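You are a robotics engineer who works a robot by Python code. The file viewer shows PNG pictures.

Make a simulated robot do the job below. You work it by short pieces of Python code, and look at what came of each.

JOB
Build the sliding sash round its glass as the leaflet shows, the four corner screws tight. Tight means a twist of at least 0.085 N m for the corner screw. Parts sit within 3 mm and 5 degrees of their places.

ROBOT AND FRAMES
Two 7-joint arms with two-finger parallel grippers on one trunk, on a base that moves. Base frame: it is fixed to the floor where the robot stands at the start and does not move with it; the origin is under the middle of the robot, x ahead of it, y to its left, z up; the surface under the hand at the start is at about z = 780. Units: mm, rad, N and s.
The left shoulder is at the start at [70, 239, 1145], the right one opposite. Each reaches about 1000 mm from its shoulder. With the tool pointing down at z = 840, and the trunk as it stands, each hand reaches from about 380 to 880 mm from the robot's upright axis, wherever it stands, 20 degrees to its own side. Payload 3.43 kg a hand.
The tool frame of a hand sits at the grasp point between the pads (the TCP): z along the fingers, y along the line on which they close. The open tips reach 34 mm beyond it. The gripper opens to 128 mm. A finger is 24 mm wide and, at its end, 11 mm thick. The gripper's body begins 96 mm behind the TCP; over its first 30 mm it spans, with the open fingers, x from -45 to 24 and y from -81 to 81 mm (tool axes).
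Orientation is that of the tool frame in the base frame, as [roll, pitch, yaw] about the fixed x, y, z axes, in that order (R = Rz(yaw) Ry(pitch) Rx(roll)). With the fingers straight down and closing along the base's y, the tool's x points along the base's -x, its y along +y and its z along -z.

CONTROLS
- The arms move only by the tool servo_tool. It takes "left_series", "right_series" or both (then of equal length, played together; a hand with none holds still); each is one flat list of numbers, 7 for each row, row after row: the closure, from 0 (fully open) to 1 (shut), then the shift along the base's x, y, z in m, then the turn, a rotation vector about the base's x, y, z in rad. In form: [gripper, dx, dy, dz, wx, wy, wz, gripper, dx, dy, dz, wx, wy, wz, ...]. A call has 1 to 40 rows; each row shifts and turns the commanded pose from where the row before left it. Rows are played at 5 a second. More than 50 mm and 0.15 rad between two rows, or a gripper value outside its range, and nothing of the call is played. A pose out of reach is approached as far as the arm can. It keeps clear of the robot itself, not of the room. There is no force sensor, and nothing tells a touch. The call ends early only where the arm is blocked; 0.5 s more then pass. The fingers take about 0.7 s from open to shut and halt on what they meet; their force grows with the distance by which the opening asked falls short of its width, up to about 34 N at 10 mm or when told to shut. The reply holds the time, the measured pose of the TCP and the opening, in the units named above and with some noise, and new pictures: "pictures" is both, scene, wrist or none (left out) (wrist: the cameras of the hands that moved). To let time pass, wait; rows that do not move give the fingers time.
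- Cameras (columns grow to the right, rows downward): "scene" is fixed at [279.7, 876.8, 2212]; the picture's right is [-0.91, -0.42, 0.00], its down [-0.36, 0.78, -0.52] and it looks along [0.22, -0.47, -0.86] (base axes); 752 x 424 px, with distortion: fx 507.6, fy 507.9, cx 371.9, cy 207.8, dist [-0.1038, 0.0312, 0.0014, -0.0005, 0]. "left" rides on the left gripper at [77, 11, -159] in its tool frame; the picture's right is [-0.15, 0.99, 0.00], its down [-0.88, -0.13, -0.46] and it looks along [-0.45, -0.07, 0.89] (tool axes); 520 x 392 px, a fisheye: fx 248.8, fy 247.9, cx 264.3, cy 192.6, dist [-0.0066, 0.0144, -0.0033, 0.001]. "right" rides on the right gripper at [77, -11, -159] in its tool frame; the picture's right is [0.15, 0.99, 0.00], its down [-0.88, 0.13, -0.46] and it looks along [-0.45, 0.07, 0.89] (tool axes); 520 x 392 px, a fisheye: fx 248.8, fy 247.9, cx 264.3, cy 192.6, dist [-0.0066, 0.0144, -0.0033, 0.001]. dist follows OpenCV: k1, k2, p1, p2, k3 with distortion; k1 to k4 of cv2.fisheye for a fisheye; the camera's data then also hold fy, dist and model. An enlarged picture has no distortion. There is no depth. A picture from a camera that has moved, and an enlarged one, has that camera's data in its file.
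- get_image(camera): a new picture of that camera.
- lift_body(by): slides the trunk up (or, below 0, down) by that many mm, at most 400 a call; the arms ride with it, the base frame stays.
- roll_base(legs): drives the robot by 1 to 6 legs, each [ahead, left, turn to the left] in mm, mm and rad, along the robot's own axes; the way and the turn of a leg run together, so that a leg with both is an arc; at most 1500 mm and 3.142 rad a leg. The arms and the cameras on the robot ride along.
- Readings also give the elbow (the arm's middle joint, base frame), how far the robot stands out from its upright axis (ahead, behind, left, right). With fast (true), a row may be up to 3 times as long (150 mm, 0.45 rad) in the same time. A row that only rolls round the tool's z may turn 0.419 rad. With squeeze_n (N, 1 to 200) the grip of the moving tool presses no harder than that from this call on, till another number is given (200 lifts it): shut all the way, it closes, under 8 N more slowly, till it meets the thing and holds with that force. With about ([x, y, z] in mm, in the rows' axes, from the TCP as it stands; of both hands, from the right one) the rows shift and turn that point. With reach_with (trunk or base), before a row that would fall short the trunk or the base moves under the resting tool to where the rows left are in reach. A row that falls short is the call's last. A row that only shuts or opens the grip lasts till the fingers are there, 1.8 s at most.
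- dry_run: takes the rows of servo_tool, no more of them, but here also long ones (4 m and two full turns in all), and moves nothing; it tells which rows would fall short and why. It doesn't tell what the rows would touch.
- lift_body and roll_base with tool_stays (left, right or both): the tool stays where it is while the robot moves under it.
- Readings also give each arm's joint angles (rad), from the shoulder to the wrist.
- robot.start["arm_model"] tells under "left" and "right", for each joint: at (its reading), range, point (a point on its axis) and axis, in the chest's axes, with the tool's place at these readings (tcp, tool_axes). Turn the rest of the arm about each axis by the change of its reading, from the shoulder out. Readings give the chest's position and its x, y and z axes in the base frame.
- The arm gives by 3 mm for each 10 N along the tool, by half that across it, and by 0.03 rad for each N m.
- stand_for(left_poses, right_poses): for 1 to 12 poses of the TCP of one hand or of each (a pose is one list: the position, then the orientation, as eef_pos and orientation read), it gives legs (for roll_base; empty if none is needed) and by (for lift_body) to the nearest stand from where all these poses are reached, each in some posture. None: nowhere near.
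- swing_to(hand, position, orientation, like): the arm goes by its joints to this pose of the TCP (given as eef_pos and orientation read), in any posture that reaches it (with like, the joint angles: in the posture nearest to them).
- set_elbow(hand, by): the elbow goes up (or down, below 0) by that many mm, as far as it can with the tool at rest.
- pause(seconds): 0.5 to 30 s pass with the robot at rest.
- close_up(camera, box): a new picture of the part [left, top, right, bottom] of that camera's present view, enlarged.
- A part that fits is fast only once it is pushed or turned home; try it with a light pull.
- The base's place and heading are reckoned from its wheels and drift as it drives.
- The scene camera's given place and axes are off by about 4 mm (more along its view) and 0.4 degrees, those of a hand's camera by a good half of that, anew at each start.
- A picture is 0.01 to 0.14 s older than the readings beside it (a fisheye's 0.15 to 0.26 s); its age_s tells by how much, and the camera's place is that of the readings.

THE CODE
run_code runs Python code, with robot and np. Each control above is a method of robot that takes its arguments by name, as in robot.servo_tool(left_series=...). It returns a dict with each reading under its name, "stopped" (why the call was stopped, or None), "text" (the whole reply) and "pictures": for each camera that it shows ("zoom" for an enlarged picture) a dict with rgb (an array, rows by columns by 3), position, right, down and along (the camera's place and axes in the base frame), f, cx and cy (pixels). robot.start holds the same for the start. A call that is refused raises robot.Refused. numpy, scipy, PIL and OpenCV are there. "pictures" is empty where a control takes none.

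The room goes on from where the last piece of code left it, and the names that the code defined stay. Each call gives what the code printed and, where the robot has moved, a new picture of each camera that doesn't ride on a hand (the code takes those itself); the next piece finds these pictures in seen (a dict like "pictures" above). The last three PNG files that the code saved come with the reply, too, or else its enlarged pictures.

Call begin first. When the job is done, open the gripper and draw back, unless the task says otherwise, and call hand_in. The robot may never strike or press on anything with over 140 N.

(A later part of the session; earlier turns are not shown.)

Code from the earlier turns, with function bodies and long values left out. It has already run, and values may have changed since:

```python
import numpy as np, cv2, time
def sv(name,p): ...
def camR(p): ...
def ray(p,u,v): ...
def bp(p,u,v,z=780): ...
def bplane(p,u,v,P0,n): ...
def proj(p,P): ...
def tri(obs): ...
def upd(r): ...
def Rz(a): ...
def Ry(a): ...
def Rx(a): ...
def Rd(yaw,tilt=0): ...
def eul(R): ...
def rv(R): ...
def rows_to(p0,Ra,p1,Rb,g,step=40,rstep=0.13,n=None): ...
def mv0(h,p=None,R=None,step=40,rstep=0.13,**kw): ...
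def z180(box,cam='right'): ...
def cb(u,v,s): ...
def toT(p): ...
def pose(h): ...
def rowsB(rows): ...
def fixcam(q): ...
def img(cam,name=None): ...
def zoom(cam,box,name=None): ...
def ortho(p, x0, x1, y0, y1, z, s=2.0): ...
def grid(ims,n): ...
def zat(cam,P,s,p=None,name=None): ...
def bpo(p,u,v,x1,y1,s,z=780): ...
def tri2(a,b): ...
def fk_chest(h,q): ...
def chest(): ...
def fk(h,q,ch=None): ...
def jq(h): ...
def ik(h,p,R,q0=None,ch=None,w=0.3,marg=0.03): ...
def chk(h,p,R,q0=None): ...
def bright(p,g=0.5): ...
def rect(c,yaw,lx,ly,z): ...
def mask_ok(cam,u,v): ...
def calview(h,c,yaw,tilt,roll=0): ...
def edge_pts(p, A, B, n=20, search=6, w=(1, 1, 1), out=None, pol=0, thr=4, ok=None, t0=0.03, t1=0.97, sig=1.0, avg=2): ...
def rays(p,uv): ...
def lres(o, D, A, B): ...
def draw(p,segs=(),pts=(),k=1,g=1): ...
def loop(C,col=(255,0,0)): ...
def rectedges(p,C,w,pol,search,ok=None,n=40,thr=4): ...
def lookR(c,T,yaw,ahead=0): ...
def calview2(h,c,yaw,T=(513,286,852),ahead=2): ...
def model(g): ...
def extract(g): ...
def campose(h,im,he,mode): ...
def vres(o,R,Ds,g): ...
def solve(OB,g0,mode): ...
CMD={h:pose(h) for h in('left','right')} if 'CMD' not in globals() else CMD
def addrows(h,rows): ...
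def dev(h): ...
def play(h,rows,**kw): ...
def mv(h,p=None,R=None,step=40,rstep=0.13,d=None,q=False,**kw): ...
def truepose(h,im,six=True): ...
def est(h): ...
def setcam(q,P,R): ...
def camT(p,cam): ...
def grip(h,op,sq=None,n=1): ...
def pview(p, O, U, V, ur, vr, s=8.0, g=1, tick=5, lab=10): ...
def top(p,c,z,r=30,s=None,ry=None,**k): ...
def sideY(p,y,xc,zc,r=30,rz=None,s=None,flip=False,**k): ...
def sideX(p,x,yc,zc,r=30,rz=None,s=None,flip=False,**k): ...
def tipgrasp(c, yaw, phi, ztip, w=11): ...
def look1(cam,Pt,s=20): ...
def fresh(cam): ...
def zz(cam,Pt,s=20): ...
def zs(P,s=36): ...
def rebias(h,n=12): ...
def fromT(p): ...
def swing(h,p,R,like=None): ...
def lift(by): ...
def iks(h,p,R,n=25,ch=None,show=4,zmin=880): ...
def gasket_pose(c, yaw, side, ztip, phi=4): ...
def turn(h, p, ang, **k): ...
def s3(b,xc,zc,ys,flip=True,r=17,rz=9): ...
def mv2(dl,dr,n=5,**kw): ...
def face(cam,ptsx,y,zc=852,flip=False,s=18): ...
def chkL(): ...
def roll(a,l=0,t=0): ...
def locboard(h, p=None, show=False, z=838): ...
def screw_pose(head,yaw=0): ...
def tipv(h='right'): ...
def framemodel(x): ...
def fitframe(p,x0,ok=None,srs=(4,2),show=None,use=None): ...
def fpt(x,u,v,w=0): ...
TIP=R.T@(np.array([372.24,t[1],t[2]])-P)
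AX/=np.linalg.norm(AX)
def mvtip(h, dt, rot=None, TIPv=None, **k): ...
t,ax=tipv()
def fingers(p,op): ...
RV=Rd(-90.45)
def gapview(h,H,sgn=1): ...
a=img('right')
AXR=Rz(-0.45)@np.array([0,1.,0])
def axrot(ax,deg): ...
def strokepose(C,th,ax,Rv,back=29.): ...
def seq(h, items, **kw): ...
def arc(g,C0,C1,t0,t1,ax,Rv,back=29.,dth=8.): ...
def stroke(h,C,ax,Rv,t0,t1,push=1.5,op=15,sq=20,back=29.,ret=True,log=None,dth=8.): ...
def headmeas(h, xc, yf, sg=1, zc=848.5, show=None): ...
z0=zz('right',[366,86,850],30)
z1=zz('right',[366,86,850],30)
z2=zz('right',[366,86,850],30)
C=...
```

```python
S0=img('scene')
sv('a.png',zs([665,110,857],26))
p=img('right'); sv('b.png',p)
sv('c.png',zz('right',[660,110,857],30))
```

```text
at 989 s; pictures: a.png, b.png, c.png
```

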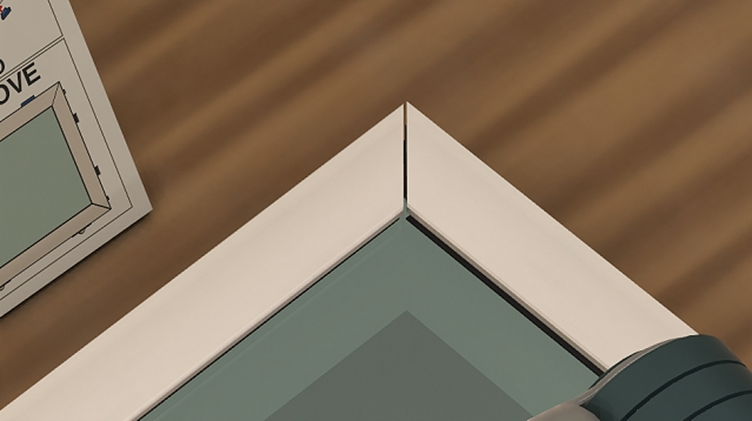

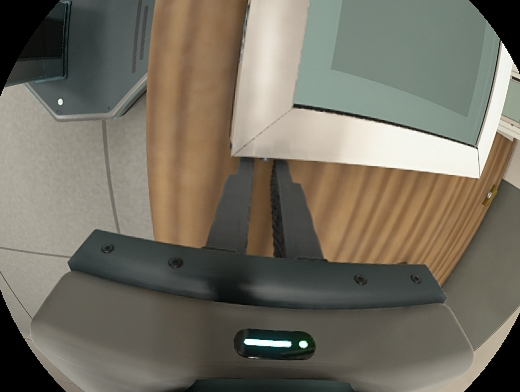

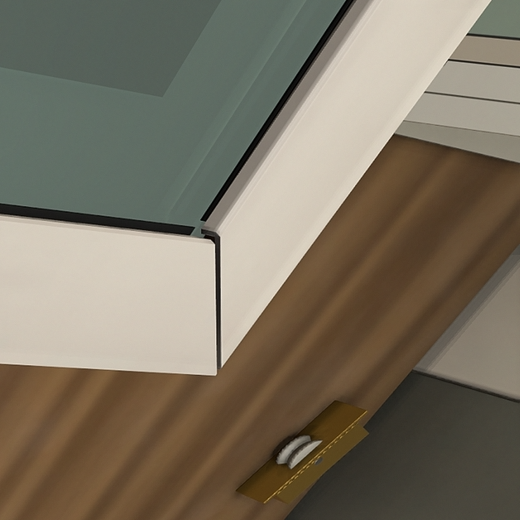

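```python
C=np.array([371.0,67.8,848.5])
mv('right',*strokepose(C,-12,AXR,RV)); robot.pause(seconds=0.5)
print(headmeas('right',372,81,show='c.png'))
for i in range(3):
    o,d=stroke('right',C,AXR,RV,-12,48,push=0.0); robot.pause(seconds=0.5)
    print(i,o,d[0].round(1),d[1].round(2),headmeas('right',372,81,show='a.png'),dev('left')[0].round(1))
sv('b.png',zz('right',[366,86,850],30))
```

```text
right cmd [365.   67.8 876.9] dev [-0.9 -3.1 -1.9] [-0.11  0.22 -0.05] op 15.3
(np.float64(75.8), np.float64(72.8), np.float64(371.03), 9.0, 'out 3.00')
0 7.3 [-1.6 -2.7 -0.9] [0.29 0.22 0.4 ] (np.float64(76.95), np.float64(74.4), np.float64(372.2), 8.8, 'out 2.55') [-1.6 -0.8  0.5]
1 7.6 [ 0.1 -2.2 -0.2] [0.   0.28 0.17] (np.float64(76.5), np.float64(73.9), np.float64(371.18), 8.8, 'out 2.60') [-1.5 -0.8  0.5]
2 7.7 [-1.  -2.8 -0.4] [0.17 0.45 0.18] (np.float64(77.4), np.float64(74.9), np.float64(371.78), 8.8, 'out 2.50') [-1.4 -0.7  0.5]
at 1010 s; pictures: scene, c.png, a.png, b.png
```

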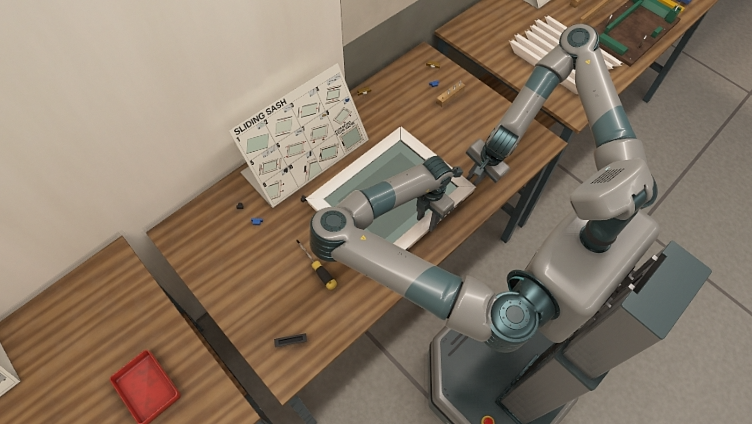

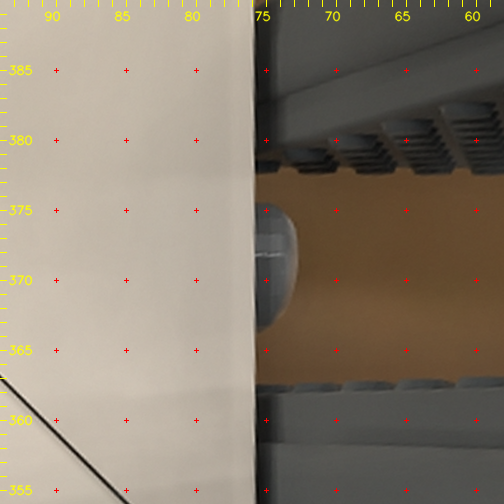

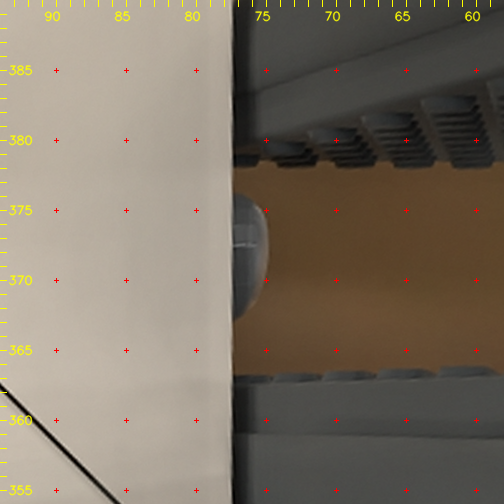

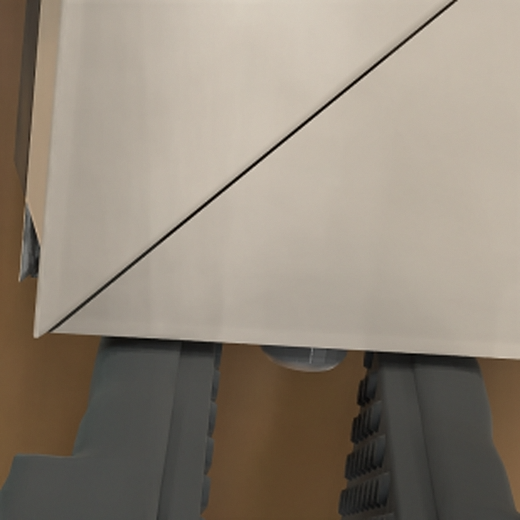

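```python
mv('right',d=[0,-4,0]); mv('right',[368,55,930],RV)
rebias('right',3)
mv('right',[420,-20,1000],Rd(-30))
mv('left',d=[-1.2,0.7,0])
grip('left',60); mv('left',d=[0,0,40]); 
mv('left',[480,330,1080],Rd(30)); mv('left',[560,300,1080],Rd(0)); robot.pause(seconds=0.6)
p=img('left'); FR=fitframe(p,[513,291,-0.4,857],show='a.png',srs=(6,3,2))
ims=[]
for u,v in((1,1),(1,-1),(-1,1),(-1,-1)):
    P=fpt(FR,u*150,v*190,9); z=zz('left',P,26); ims.append(top(z,P,857,r=30,s=7,tick=1,lab=10))
sv('b.png',grid(ims,2))
```

```text
right cmd [365.   64.  876.9] dev [-0.8 -2.6 -0.4] [-0.11  0.16  0.12] op 14.7
right cmd [368.  55. 930.] dev [-1.2 -3.1 -1.4] [-0.06  0.02  0.  ] op 14.7
rebias right [-1.183 -2.607 -0.666] [-0.113  0.108  0.003] 3
right cmd [ 420.  -20. 1000.] dev [ 0.3 -0.7  0.2] [ 0.2  -0.18 -0.  ] op 14.7
left cmd [362.8 288.9 886.2] dev [-0.6 -0.3  1.2] [0.4  0.32 0.27] op 39.4
left opening 59.6
left cmd [362.8 288.9 926.2] dev [-2.1  0.3  1.6] [0.23 0.26 0.27] op 59.6
left cmd [ 480.  330. 1080.] dev [-0.4  0.6  1.1] [ 0.11  0.33 -0.17] op 59.6
left cmd [ 560.  300. 1080.] dev [ 0.2 -0.8  1. ] [0.09 0.06 0.08] op 59.6
frame [511.88 291.31   0.15 859.58] [(1, 0, 13), (1, 1, 23), (1, 2, 6), (1, 3, 26)] 0.21
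at 1021 s; pictures: scene, a.png, b.png
```

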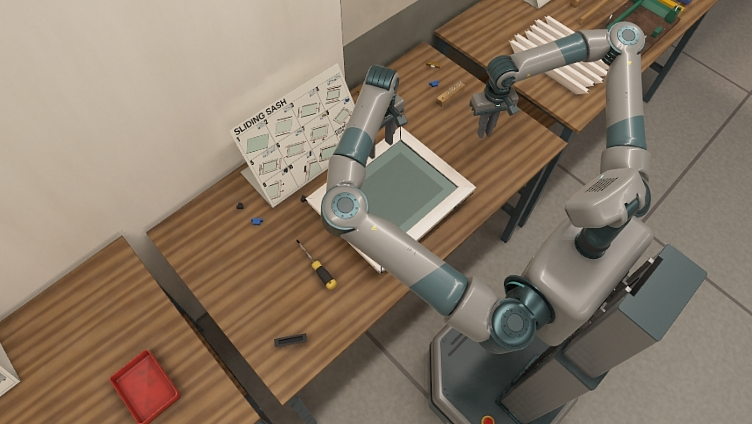

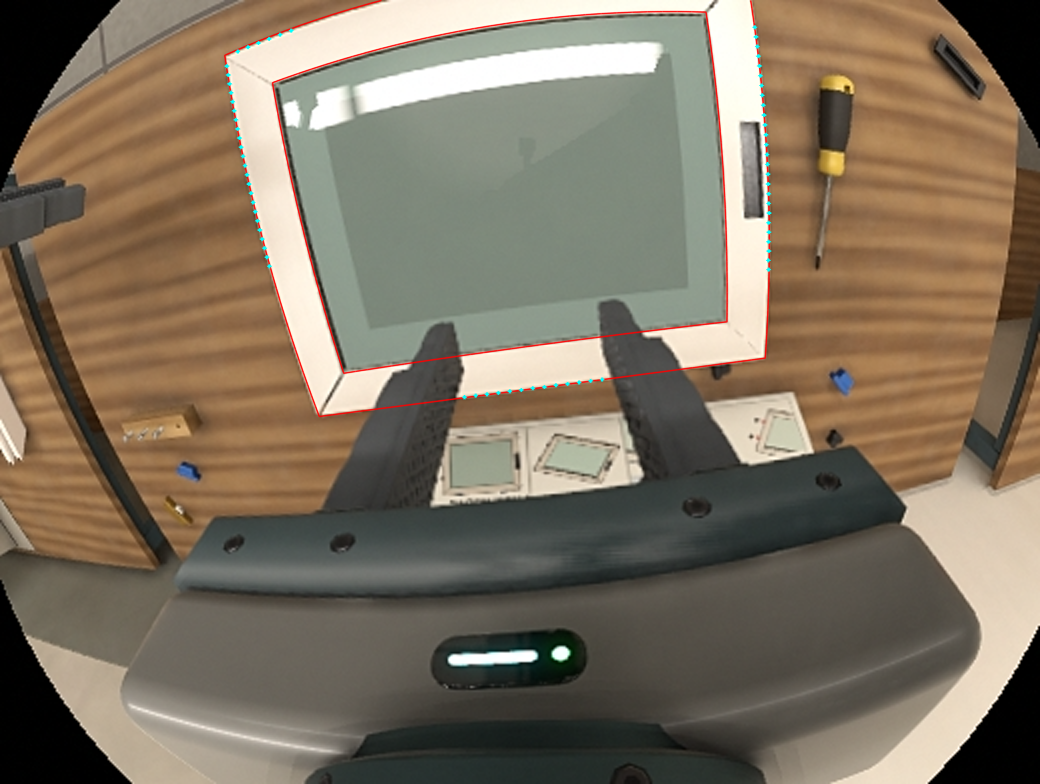

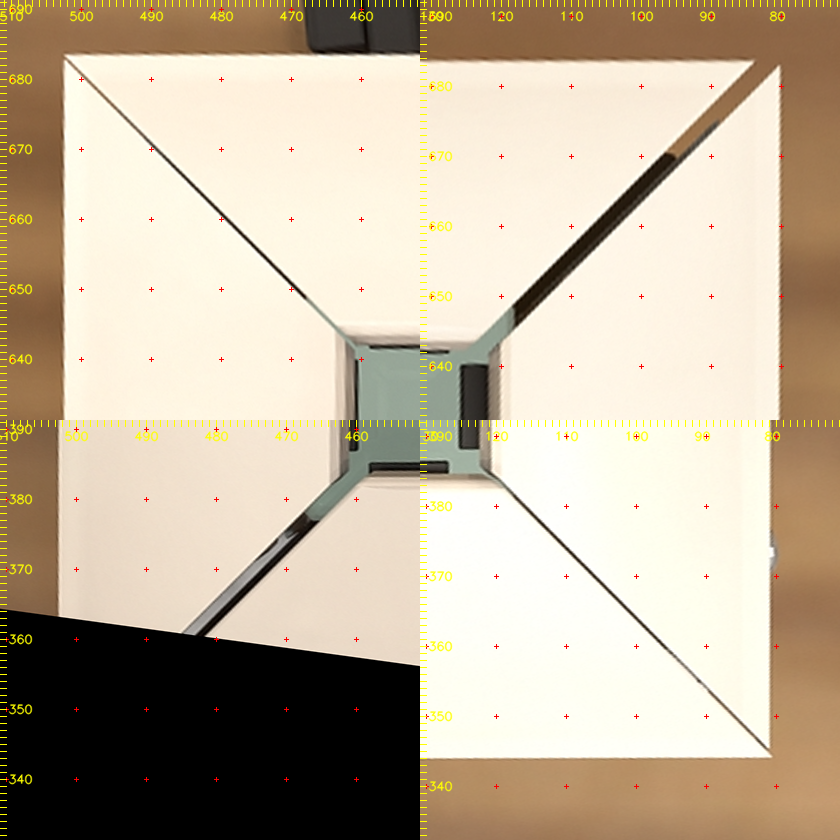

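```python
mv('left',[420,480,1020],Rd(60)); mv('left',[400,520,1000],Rd(90))
mv('right',[400,50,1000],Rd(-90))
grip('left',0,sq=20); grip('right',0,sq=20)
roll(120)
mv('left',[513,522,900],Rd(90)); mv('right',[513,60,900],Rd(-90)); robot.pause(seconds=0.6)
zl=zz('left',[513,505,857],40); zr=zz('right',[513,78,857],40)
sv('a.png',grid([top(zl,[513,505],857,r=30,s=8,tick=1),top(zr,[513,78],857,r=30,s=8,tick=1)],2))
print(jq('left'),jq('right'))
```

```text
left cmd [ 420.  480. 1020.] dev [-2.3 -1.   1. ] [ 0.27 -0.11  0.02] op 59.6
left cmd [ 400.  520. 1000.] dev [-1.8  0.7  0.6] [0.17 0.21 0.22] op 59.6
right cmd [ 400.   50. 1000.] dev [ 0.6 -0.8  1.3] [-0.34 -0.03  0.24] op 14.7
left opening 0.0
right opening 0.2
left dev [-5.64 -0.96  0.8 ] [0.12 0.26 0.27]
right dev [-1.43 -0.99  0.9 ] [-0.34  0.09  0.41]
base [ 26.2 246.7   0. ] -0.06
left cmd [513. 522. 900.] dev [-4.5 -1.2  0.1] [ 0.11  0.26 -0.01] op 0.0
right cmd [513.  60. 900.] dev [-2.6 -0.5  1.5] [-0.29  0.21  0.13] op 0.2
[ 1.641  0.983 -1.681  2.208 -1.569  1.508 -0.347] [ 2.012  0.661 -2.164  2.19  -1.454  1.131 -0.176]
at 1036 s; pictures: scene, a.png
```

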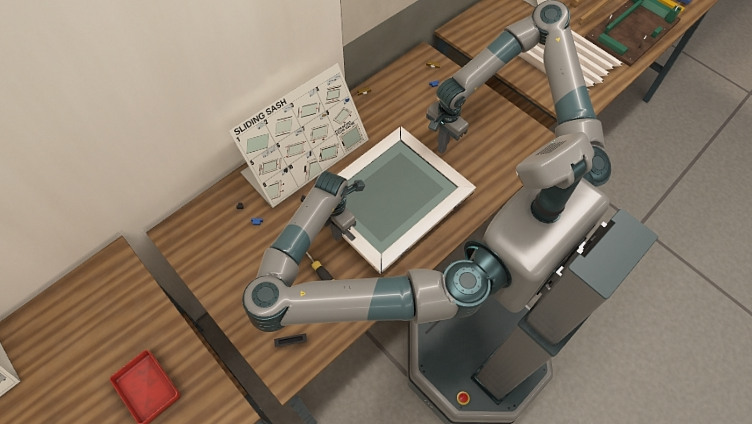

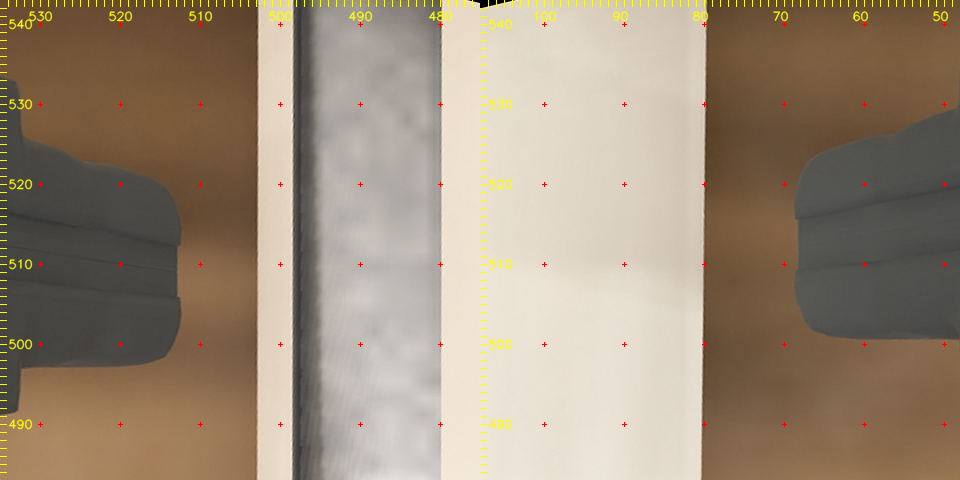

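```python
rebias('left',1); rebias('right',1)
yl=CMD['left'][0][1]; yr=CMD['right'][0][1]
mv('left',[513,yl,878],Rd(90)); mv('right',[513,yr,878],Rd(-90))
mv2([0,-6.5,0],[0,7.5,0])
mv2([0,-0.5,0],[0,4,0])
mv2([0,-2,0],[0,2.5,0]); robot.pause(seconds=0.6)
def corners(cam,FRx=None,which=((1,1),(1,-1),(-1,1),(-1,-1)),name='b.png',hb=24,r=30):
    ims=[]
    for u,v in which:
        P=fpt(FR if FRx is None else FRx,u*150,v*190,9); P[2]=857
        c=cam if cam in('left','right') else ('left' if v>0 else 'right')
        z=zz(c,P,hb); ims.append(top(z,P,857,r=r,s=210/r,tick=1,lab=10))
    sv(name,grid(ims,2))
corners('both')
```

```text
rebias left [-4.497 -1.238  0.1  ] [ 0.115  0.263 -0.012] 1
rebias right [-2.553 -0.515  1.5  ] [-0.287  0.206  0.125] 1
left cmd [513.  520.8 878. ] dev [ 0.6 -0.4  1.1] [ 0.11  0.44 -0.01] op 0.0
right cmd [513.   59.5 878. ] dev [-0.4  0.4 -0.1] [-0.06 -0.09  0.13] op 0.2
left cmd [513.  514.3 878. ] dev [0.  0.8 1. ] [ 0.06  0.32 -0.01]
right cmd [513.  67. 878.] dev [ 1.1 -0.4 -1.2] [-0.06 -0.09  0.13]
left cmd [513.  513.8 878. ] dev [-0.2  1.2  0.5] [ 0.06  0.32 -0.01]
right cmd [513.  71. 878.] dev [ 1.3 -2.7  0.3] [-0.06 -0.09  0.13]
left cmd [513.  511.8 878. ] dev [-0.3  0.4  1.5] [ 0.11 -0.09  0.5 ]
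right cmd [513.   73.5 878. ] dev [ 0.7 -1.9  0.1] [-0.46 -0.03 -0.05]
at 1042 s; pictures: scene, b.png
```

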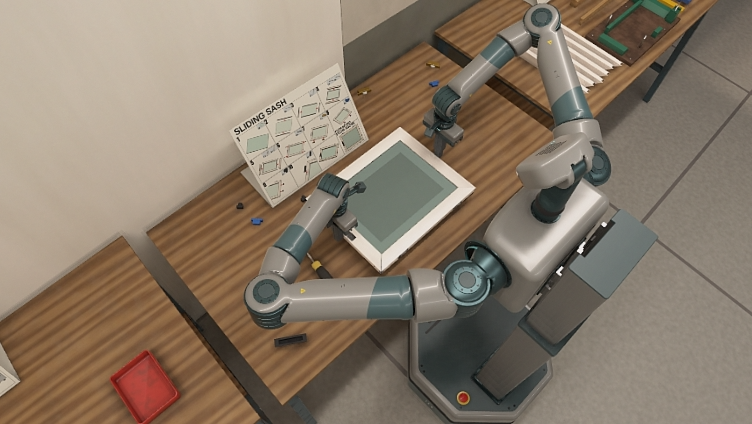

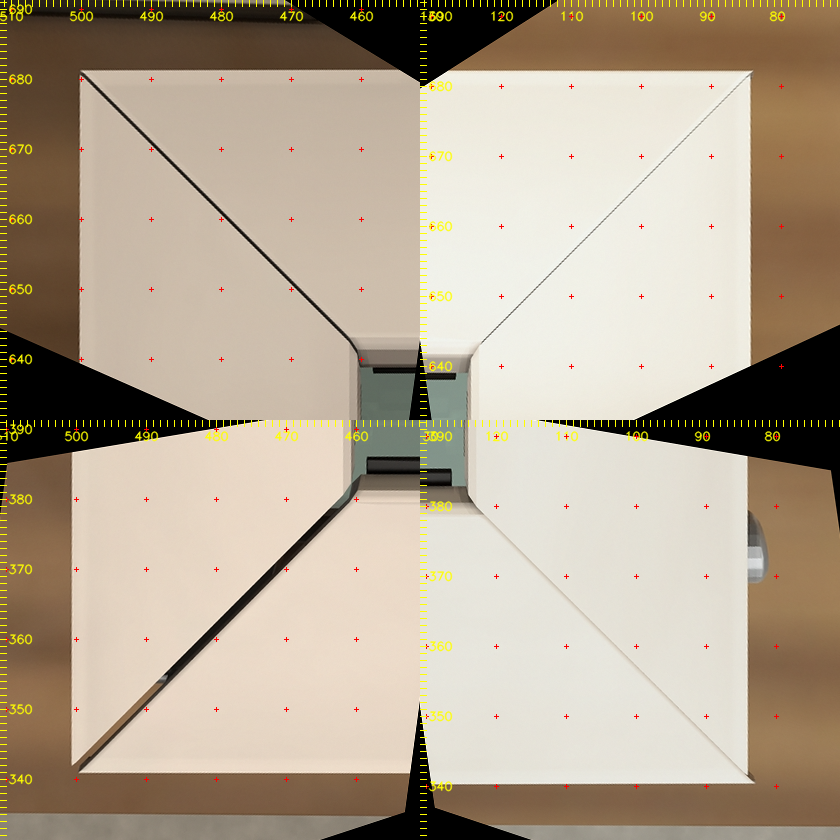

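```python
mv2([0,8,0],[0,-8,0])
mv2([0,0,50],[0,0,50])
mv('right',[600,-60,960],Rd(-45))
mv('left',[600,420,960],Rd(90)); grip('left',56)
mv('left',[661.5,300,930],Rd(90)); mv('left',[661.5,300,898],Rd(90)); robot.pause(seconds=0.6)
z=zz('left',[661.5,290,857],50)
sv('a.png',top(z,[661.5,290],857,r=40,s=9,tick=1)); print(est('left')[0],jq('left'))
```

```text
left cmd [513.  519.8 878. ] dev [-0.8  0.4  0.3] [-0.06  0.02  0.5 ]
right cmd [513.   65.5 878. ] dev [ 2.2  0.6 -0.4] [ 0.06 -0.03  0.18]
left cmd [513.  519.8 928. ] dev [ 0.3 -0.7  1.7] [-0.06  0.02  0.5 ]
right cmd [513.   65.5 928. ] dev [-0.4  0.2  0.2] [ 0.06 -0.03  0.18]
right cmd [600. -60. 960.] dev [ 2.6 -1.  -2.2] [0.15 0.02 0.27] op 0.2
left cmd [600. 420. 960.] dev [ 0.3 -0.2  1.5] [0.06 0.09 0.62] op 0.0
left opening 55.8
left cmd [661.5 300.  930. ] dev [-0.2  0.3  0.4] [0.11 0.15 0.27] op 55.8
left cmd [661.5 300.  898. ] dev [-0.1  0.4 -0.2] [-0.12  0.21  0.27] op 55.8
[661.422 300.223 897.876] [ 1.621  0.353 -1.66   1.567 -1.524  1.499 -0.354]
at 1053 s; pictures: scene, a.png
```

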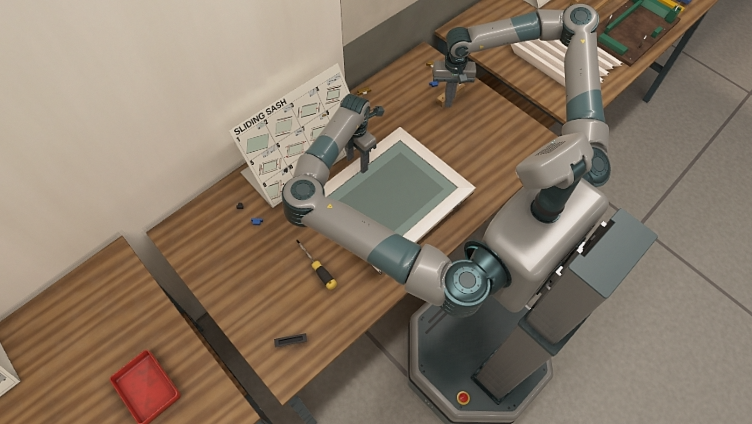

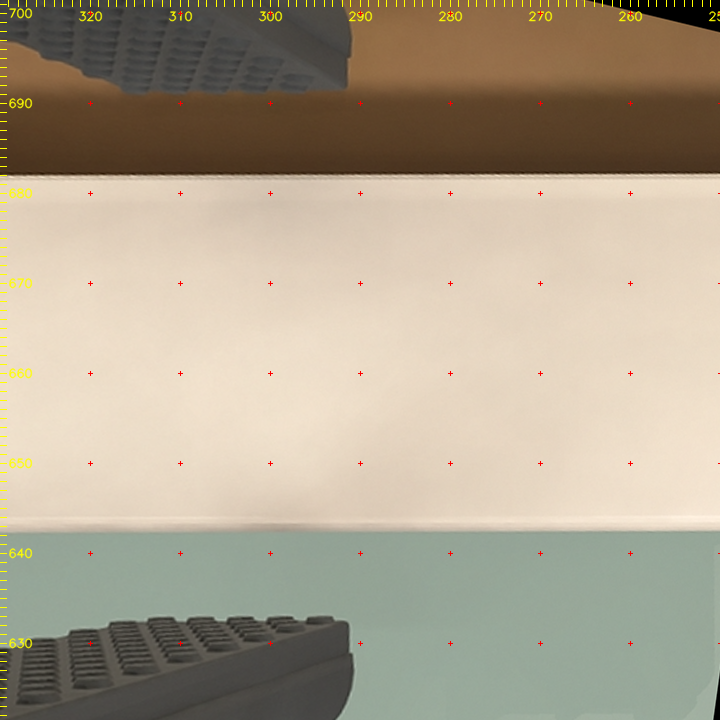

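```python
mv('left',[661.4,300,888],Rd(90)); grip('left',0,sq=20); print(dev('left'))
grip('right',20,sq=20)
P2=np.array([700.1,-193.0,821.6])
p,R=screw_pose(P2)
mv('right',p+[0,0,70],R); mv('right',p+[0,0,18],R); robot.pause(seconds=0.6)
z=zz('right',P2,24); sv('a.png',top(z,P2,824,r=22,s=12,tick=1,lab=5)); sv('b.png',z); print(jq('right'))
```

```text
left cmd [661.4 300.  888. ] dev [ 0.8 -1.   1.6] [0.06 0.03 0.27] op 55.8
left opening 39.6
(array([ 1.045, -1.259, -0.5  ]), array([0.114, 0.206, 0.103]))
right opening 20.0
right cmd [ 691.  -193.   920.5] dev [ 2.6 -0.6 -0.8] [-0.19 -0.04  0.51] op 20.0
right cmd [ 691.  -193.   868.5] dev [ 2.1 -0.6 -0.4] [-0.13 -0.15  0.25] op 20.0
[ 1.864  1.08  -2.149  1.782 -1.836  0.902 -2.334]
at 1059 s; pictures: scene, a.png, b.png
```

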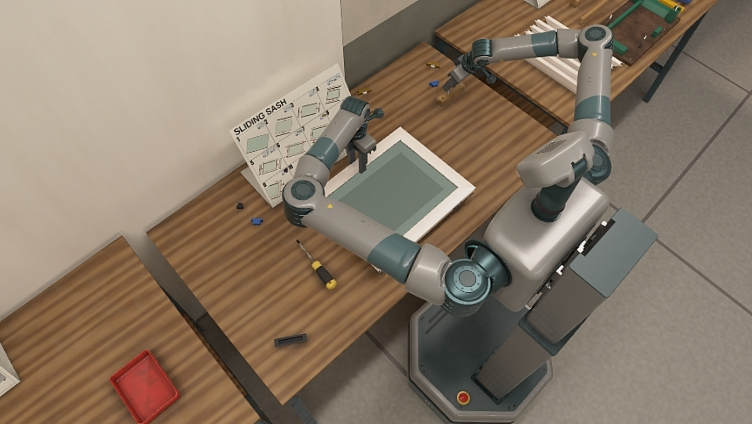

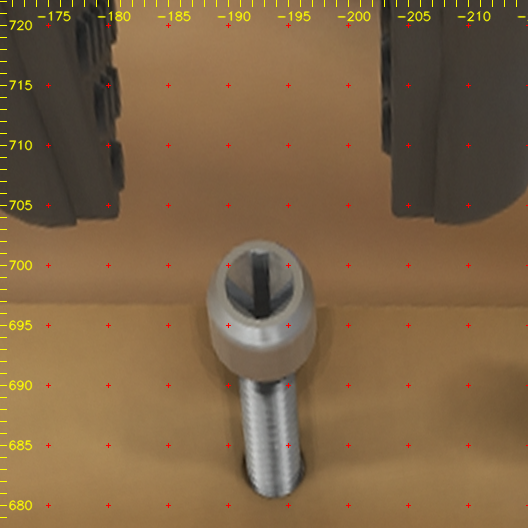

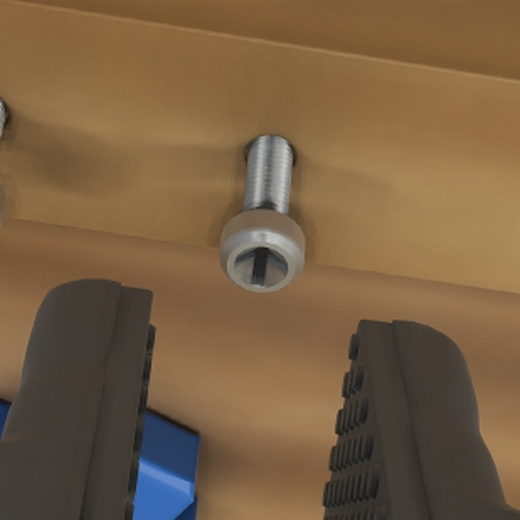

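```python
rebias('right',2)
p,R=screw_pose([698.8,-193.5,821.6])
mv('right',p+[0,0,8],R); mv('right',p,R); robot.pause(seconds=0.5)
z0=zz('right',P2,24)
grip('right',0,sq=20); robot.pause(seconds=0.3); z1=zz('right',P2,24)
mv('right',d=[0,0,25],step=10); mv('right',d=[0,0,35]); robot.pause(seconds=0.5)
t,a=tipv(); z2=zz('right',t-a*15,24)
sv('a.png',grid([z0,z1,draw(z2,[(t,t-a*34)])],3))
```

```text
rebias right [ 2.378 -0.631 -0.58 ] [-0.16  -0.096  0.378] 2
right cmd [ 689.7 -193.5  858.5] dev [-0.3 -0.4 -0.3] [ 0.19  0.36 -0.23] op 20.0
right cmd [ 689.7 -193.5  850.5] dev [1.1 1.4 0.8] [ 0.19  0.36 -0.18] op 20.0
right opening 8.5
Traceback (most recent call last):
  File "code157", line 5, in <module>
    grip('right',0,sq=20); robot.pause(seconds=0.3); z1=zz('right',P2,24)
                           ~~~~~~~~~~~^^^^^^^^^^^^^
Refused: 0.3 is not a number from 0.5 to 30
at 1062 s; pictures: scene, 1374_zoom.png
```

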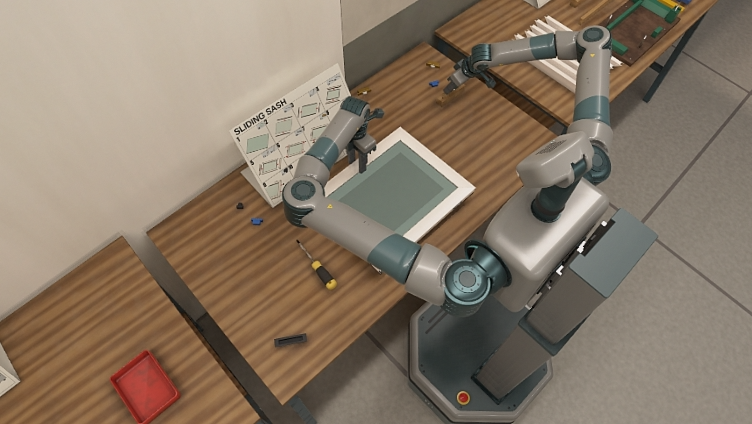

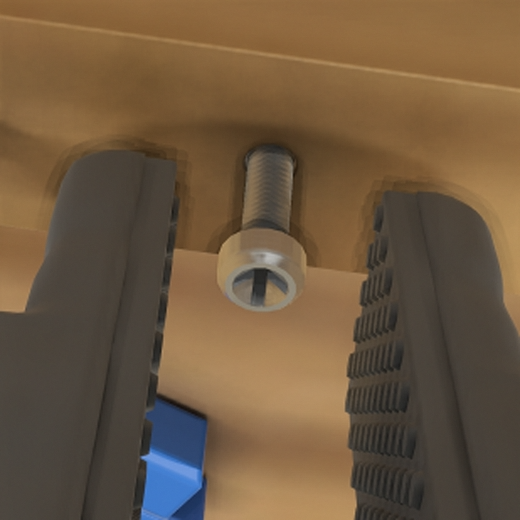

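```python
robot.pause(seconds=0.5); z1=zz('right',P2,24)
mv('right',d=[0,0,25],step=10); mv('right',d=[0,0,35]); robot.pause(seconds=0.5)
t,a=tipv(); z2=zz('right',t-a*15,24)
sv('a.png',grid([z1,draw(z2,[(t,t-a*34)])],2))
```

```text
right cmd [ 689.7 -193.5  875.5] dev [-0.9  1.9 -0.6] [-0.03  0.02 -0.16] op 8.4
right cmd [ 689.7 -193.5  910.5] dev [-0.9  2.5  0.1] [-0.03  0.08 -0.28] op 8.4
at 1065 s; pictures: scene, a.png
```

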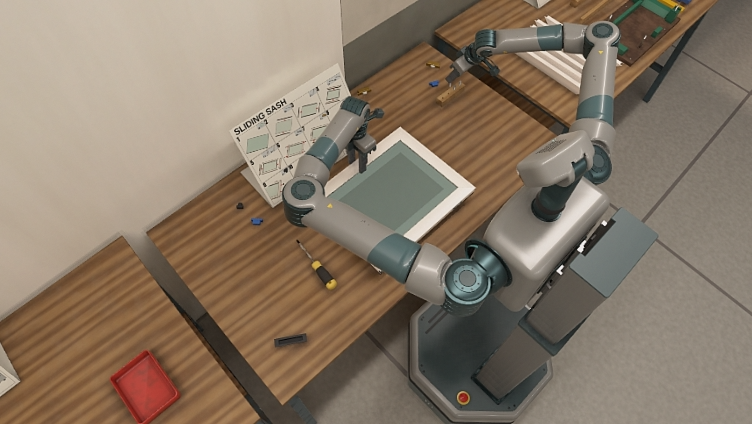

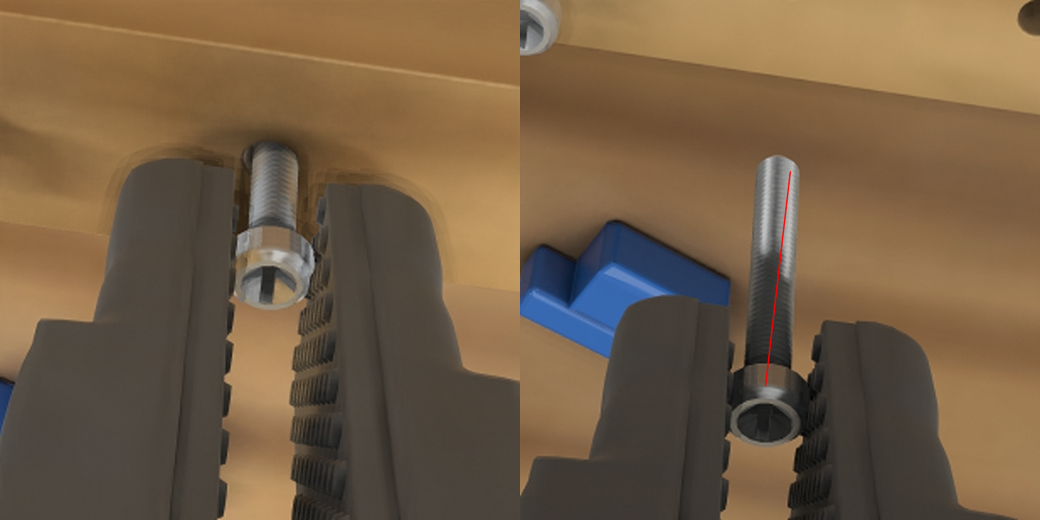

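```python
TIP0,AX0=TIP.copy(),AX.copy(); print(TIP0,AX0)
TIP=TIP0+[0.8,-1.6,0]; AX=AX0+[0,-0.048,0]; AX/=np.linalg.norm(AX)
H2=np.array([654.5,84.2,848.7]); R2=Rd(-92.7,-65)
print('axis',R2@AX)
pp=H2+[0,-10,0]-R2@TIP
q=chk('right',[660,-80,960],Rd(-60,0)); q=chk('right',[655,-40,930],Rd(-92,-30),q); q=chk('right',pp,R2,q)
mv('right',[660,-80,960],Rd(-60,0)); mv('right',[655,-40,930],Rd(-92,-30)); mv('right',pp+[0,-15,15],R2); mv('right',pp,R2); robot.pause(seconds=0.6)
t,a=tipv(); z=zz('right',H2+[0,-15,0],26); zl=zz('left',H2+[0,-20,0],30)
sv('a.png',draw(z,[(t,t-a*34)],k=2)); sv('b.png',draw(zl,[(t,t-a*34)],k=1)); print(t,a,jq('right'))
```

```text
[19.622  1.105 61.34 ] [0.421 0.025 0.907]
axis [ 0.024  1.    -0.002]
[ 2.02   0.775 -2.147  1.638 -1.264  1.313 -1.366] err 0.0 elbow [ 395. -275. 1272.] wrist [ 660.  -80. 1196.]
[ 1.863  0.931 -2.056  1.614 -0.925  1.036 -1.107] err 0.0 elbow [ 365. -321. 1213.] wrist [ 651. -158. 1134.]
[ 1.318  0.972 -1.705  1.46  -0.401  0.928 -1.7  ] err 0.0 elbow [ 352. -330. 1076.] wrist [ 642. -204.  956.]
right cmd [660. -80. 960.] dev [0.8 1.  1.3] [ 0.49  0.18 -0.02] op 8.4
right cmd [655. -40. 930.] dev [0.8 0.4 0.1] [ 0.08  0.08 -0.12] op 8.4
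right cmd [652.   -5.  871.1] dev [-0.2 -0.4 -0.6] [ 0.32  0.09 -0.14] op 8.4
right cmd [652.   10.  856.1] dev [-0.3  1.4 -0. ] [ 0.38  0.14 -0.04] op 8.4
[654.334  75.085 849.007] [0.024 1.    0.003] [ 1.326  0.988 -1.696  1.489 -0.407  0.922 -1.682]
at 1072 s; pictures: scene, a.png, b.png
```

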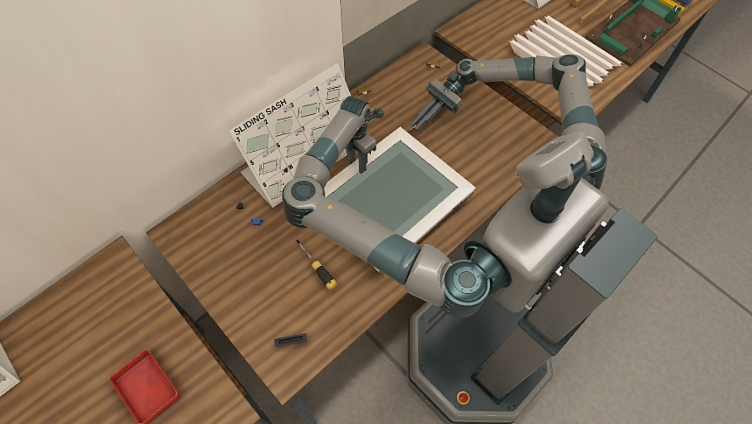

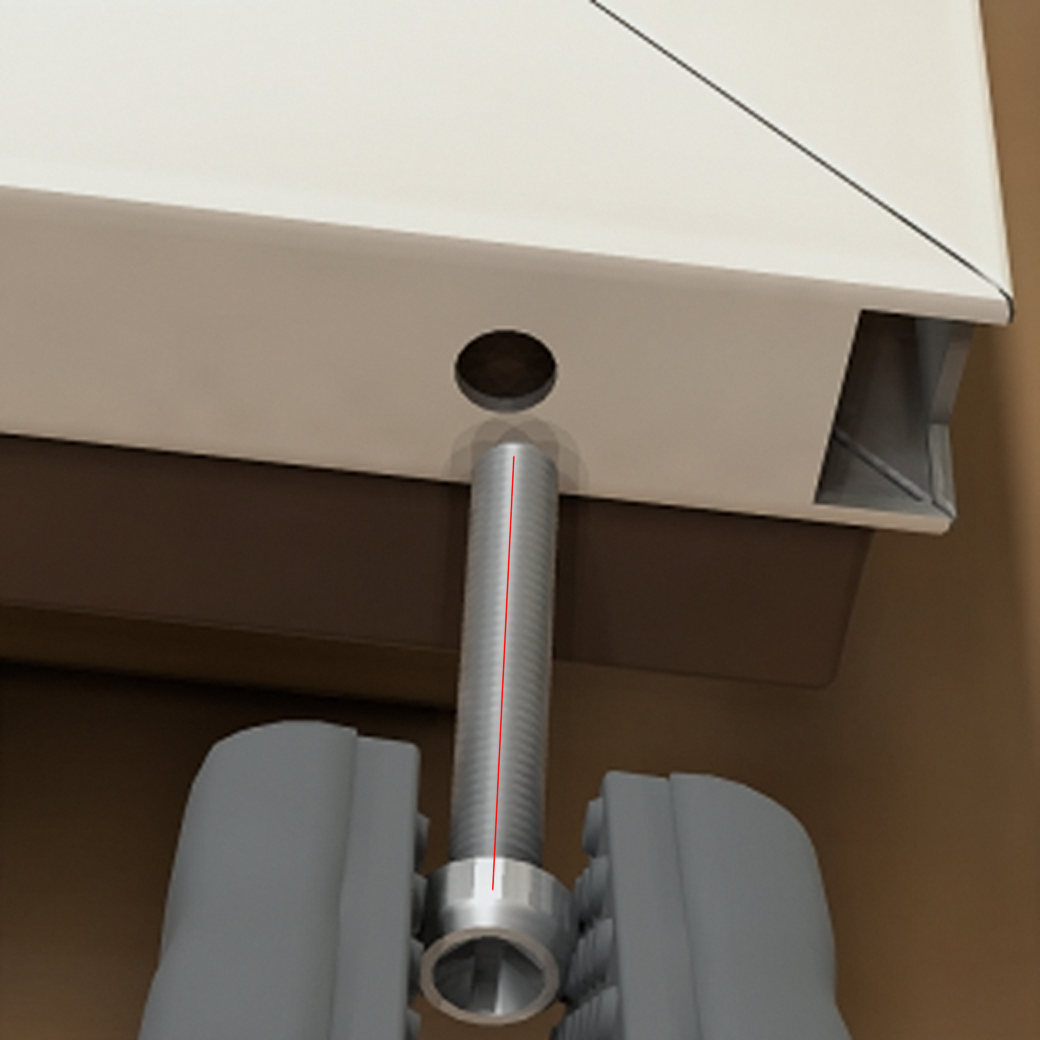

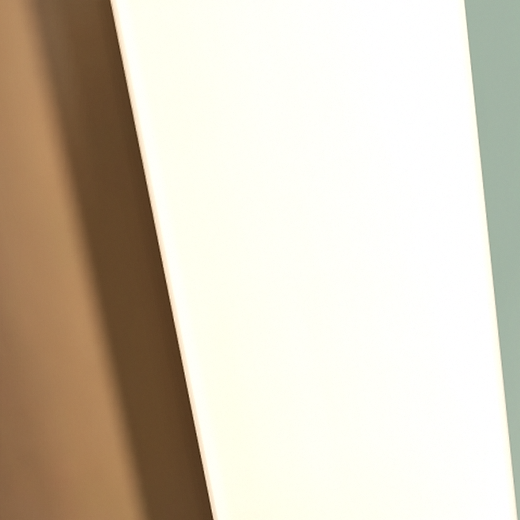

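```python
TIP=TIP0+[-0.2,-1.6,0]
mvtip('right',[0,0,0],Rz(1.35)); robot.pause(seconds=0.6)
t,a=tipv(); z=zz('right',H2+[0,-15,0],26)
S0=img('scene'); zsn=zs([662+12,75-15,853],12)
sv('a.png',draw(z,[(t,t-a*34)],k=2)); sv('b.png',draw(zsn,k=2)); print(t,a)
```

```text
right cmd [653.5  10.  856.1] dev [-0.9  1.2 -0.1] [ 0.44  0.19 -0.54] op 8.4
[654.18   75.069 848.163] [0.01  1.    0.006]
at 1073 s; pictures: scene, a.png, b.png
```

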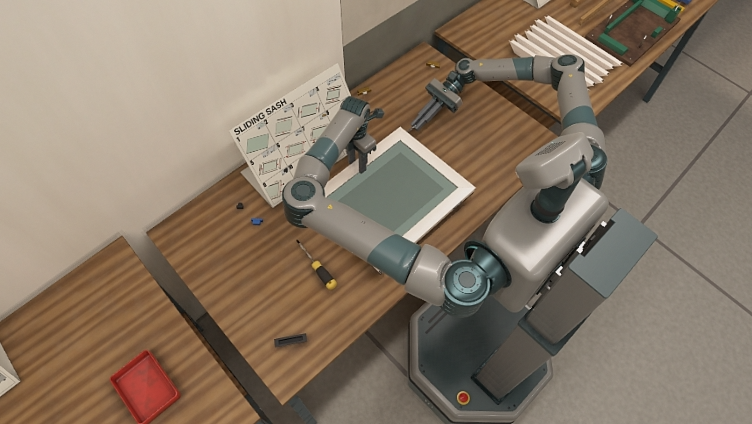

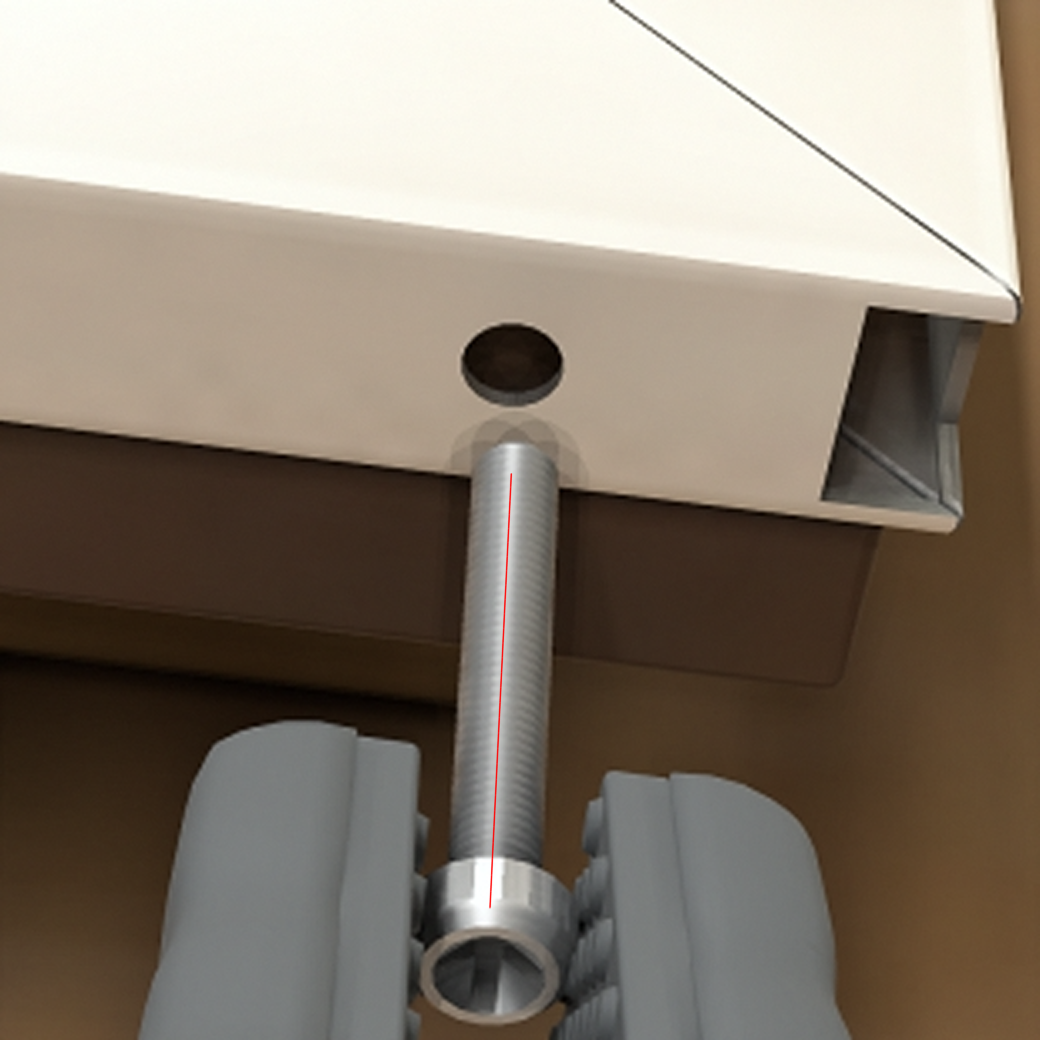

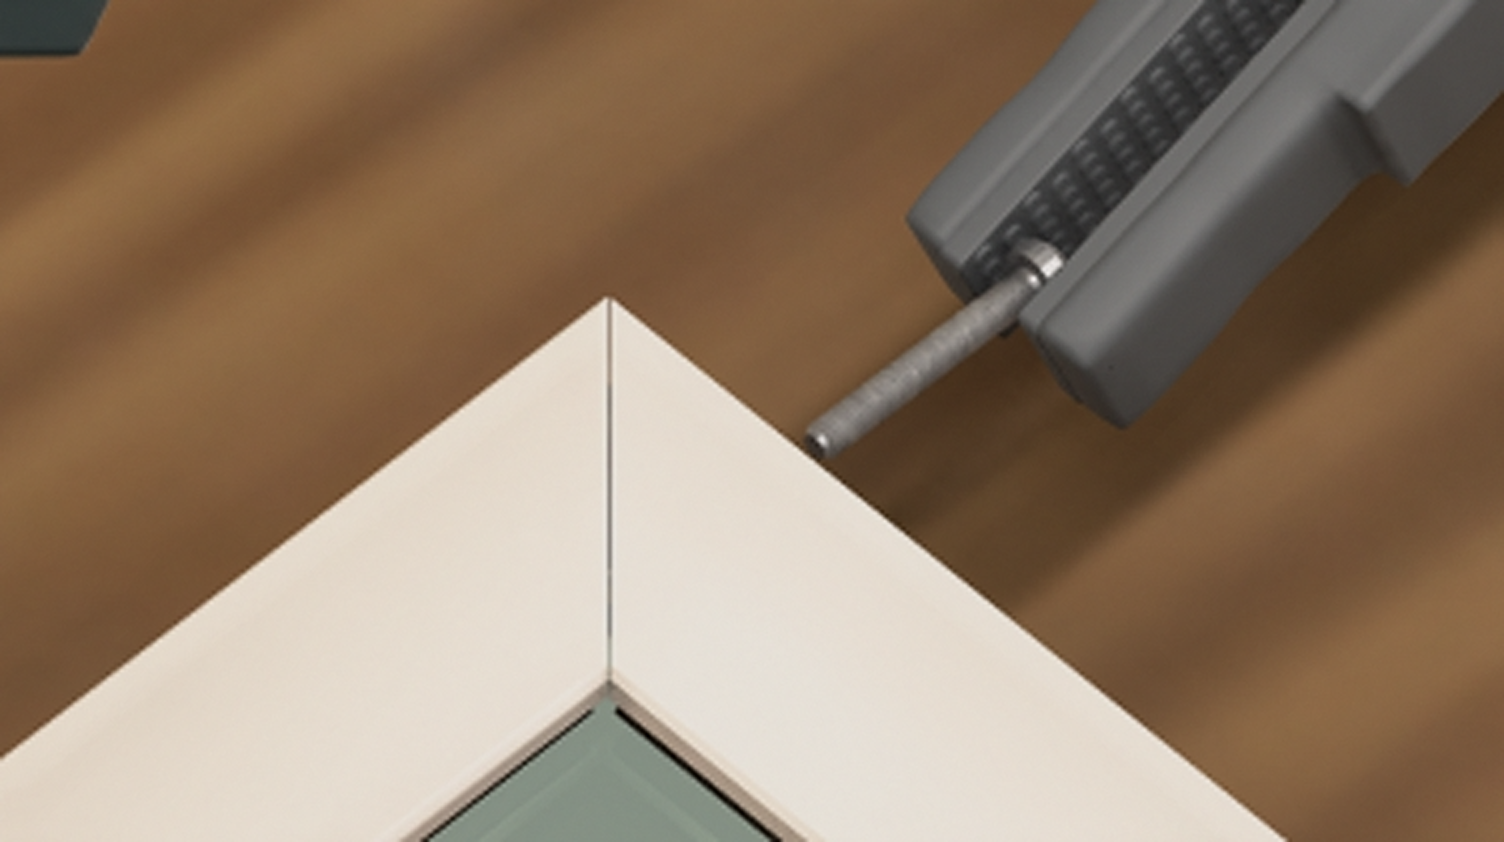

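```python
def h2(u,v): return (u+.5)/2-.5,(v+.5)/2-.5
def align(p,uv,P):
    q=dict(p); d=ray(p,*uv); o=np.array(p['position']); e=(P-o)-d*((P-o)@d); q['position']=o+e; return q
Pc=bp(z,*h2(1020,297),856.6); print('corner',Pc)
zs2=align(zsn,h2(609.5,297),Pc)
Hh=bplane(z,*h2(512.5,364.5),Pc,[0,1,0]); print('hole',Hh)
T1,e1=tri([(z,*h2(515,474)),(zs2,*h2(817,445))]); T2,e2=tri([(z,*h2(497,911)),(zs2,*h2(1034,274))])
print(T1,e1,T2,e2,(T1-T2)/np.linalg.norm(T1-T2),np.linalg.norm(T1-T2))
print('hole-tip',Hh-T1)
```

```text
corner [682.33   85.549 856.6  ]
hole [654.13   85.549 847.515]
[654.915  77.335 846.424] [0.33, 0.33] [654.572  41.012 848.035] [0.35, 0.35] [ 0.009  0.999 -0.044] 36.36051640611783
hole-tip [-0.785  8.214  1.091]
at 1073 s; pictures: none, as the robot has not moved
```

```python
P,R=z['tool']; TIP=R.T@(T1-P); AX=R.T@((T1-T2)/np.linalg.norm(T1-T2)); print(TIP,AX)
mvtip('right',[-0.8,0,1.1],Rx(2.0)); mvtip('right',[0,7.0,0]); robot.pause(seconds=0.6)
def look2(Hc,h='right',hb=20):
    t,a=tipv(h); z=zz(h,Hc-a*8,hb); sv('a.png',draw(z,[(t,t-a*35)],k=2)); print('tip',t.round(1),a.round(3)); return z
z=look2(H2)
```

```text
[18.794  0.172 64.144] [ 0.375 -0.023  0.927]
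right cmd [652.7   9.7 854.9] dev [-0.6 -0.3 -0.3] [ 0.05  0.3  -0.28] op 8.4
right cmd [652.7  16.7 854.9] dev [ 0.2 -0.8  0.6] [ 0.05  0.3  -0.17] op 8.4
tip [654.7  82.5 847.5] [ 0.002  1.    -0.016]
at 1075 s; pictures: scene, a.png
```

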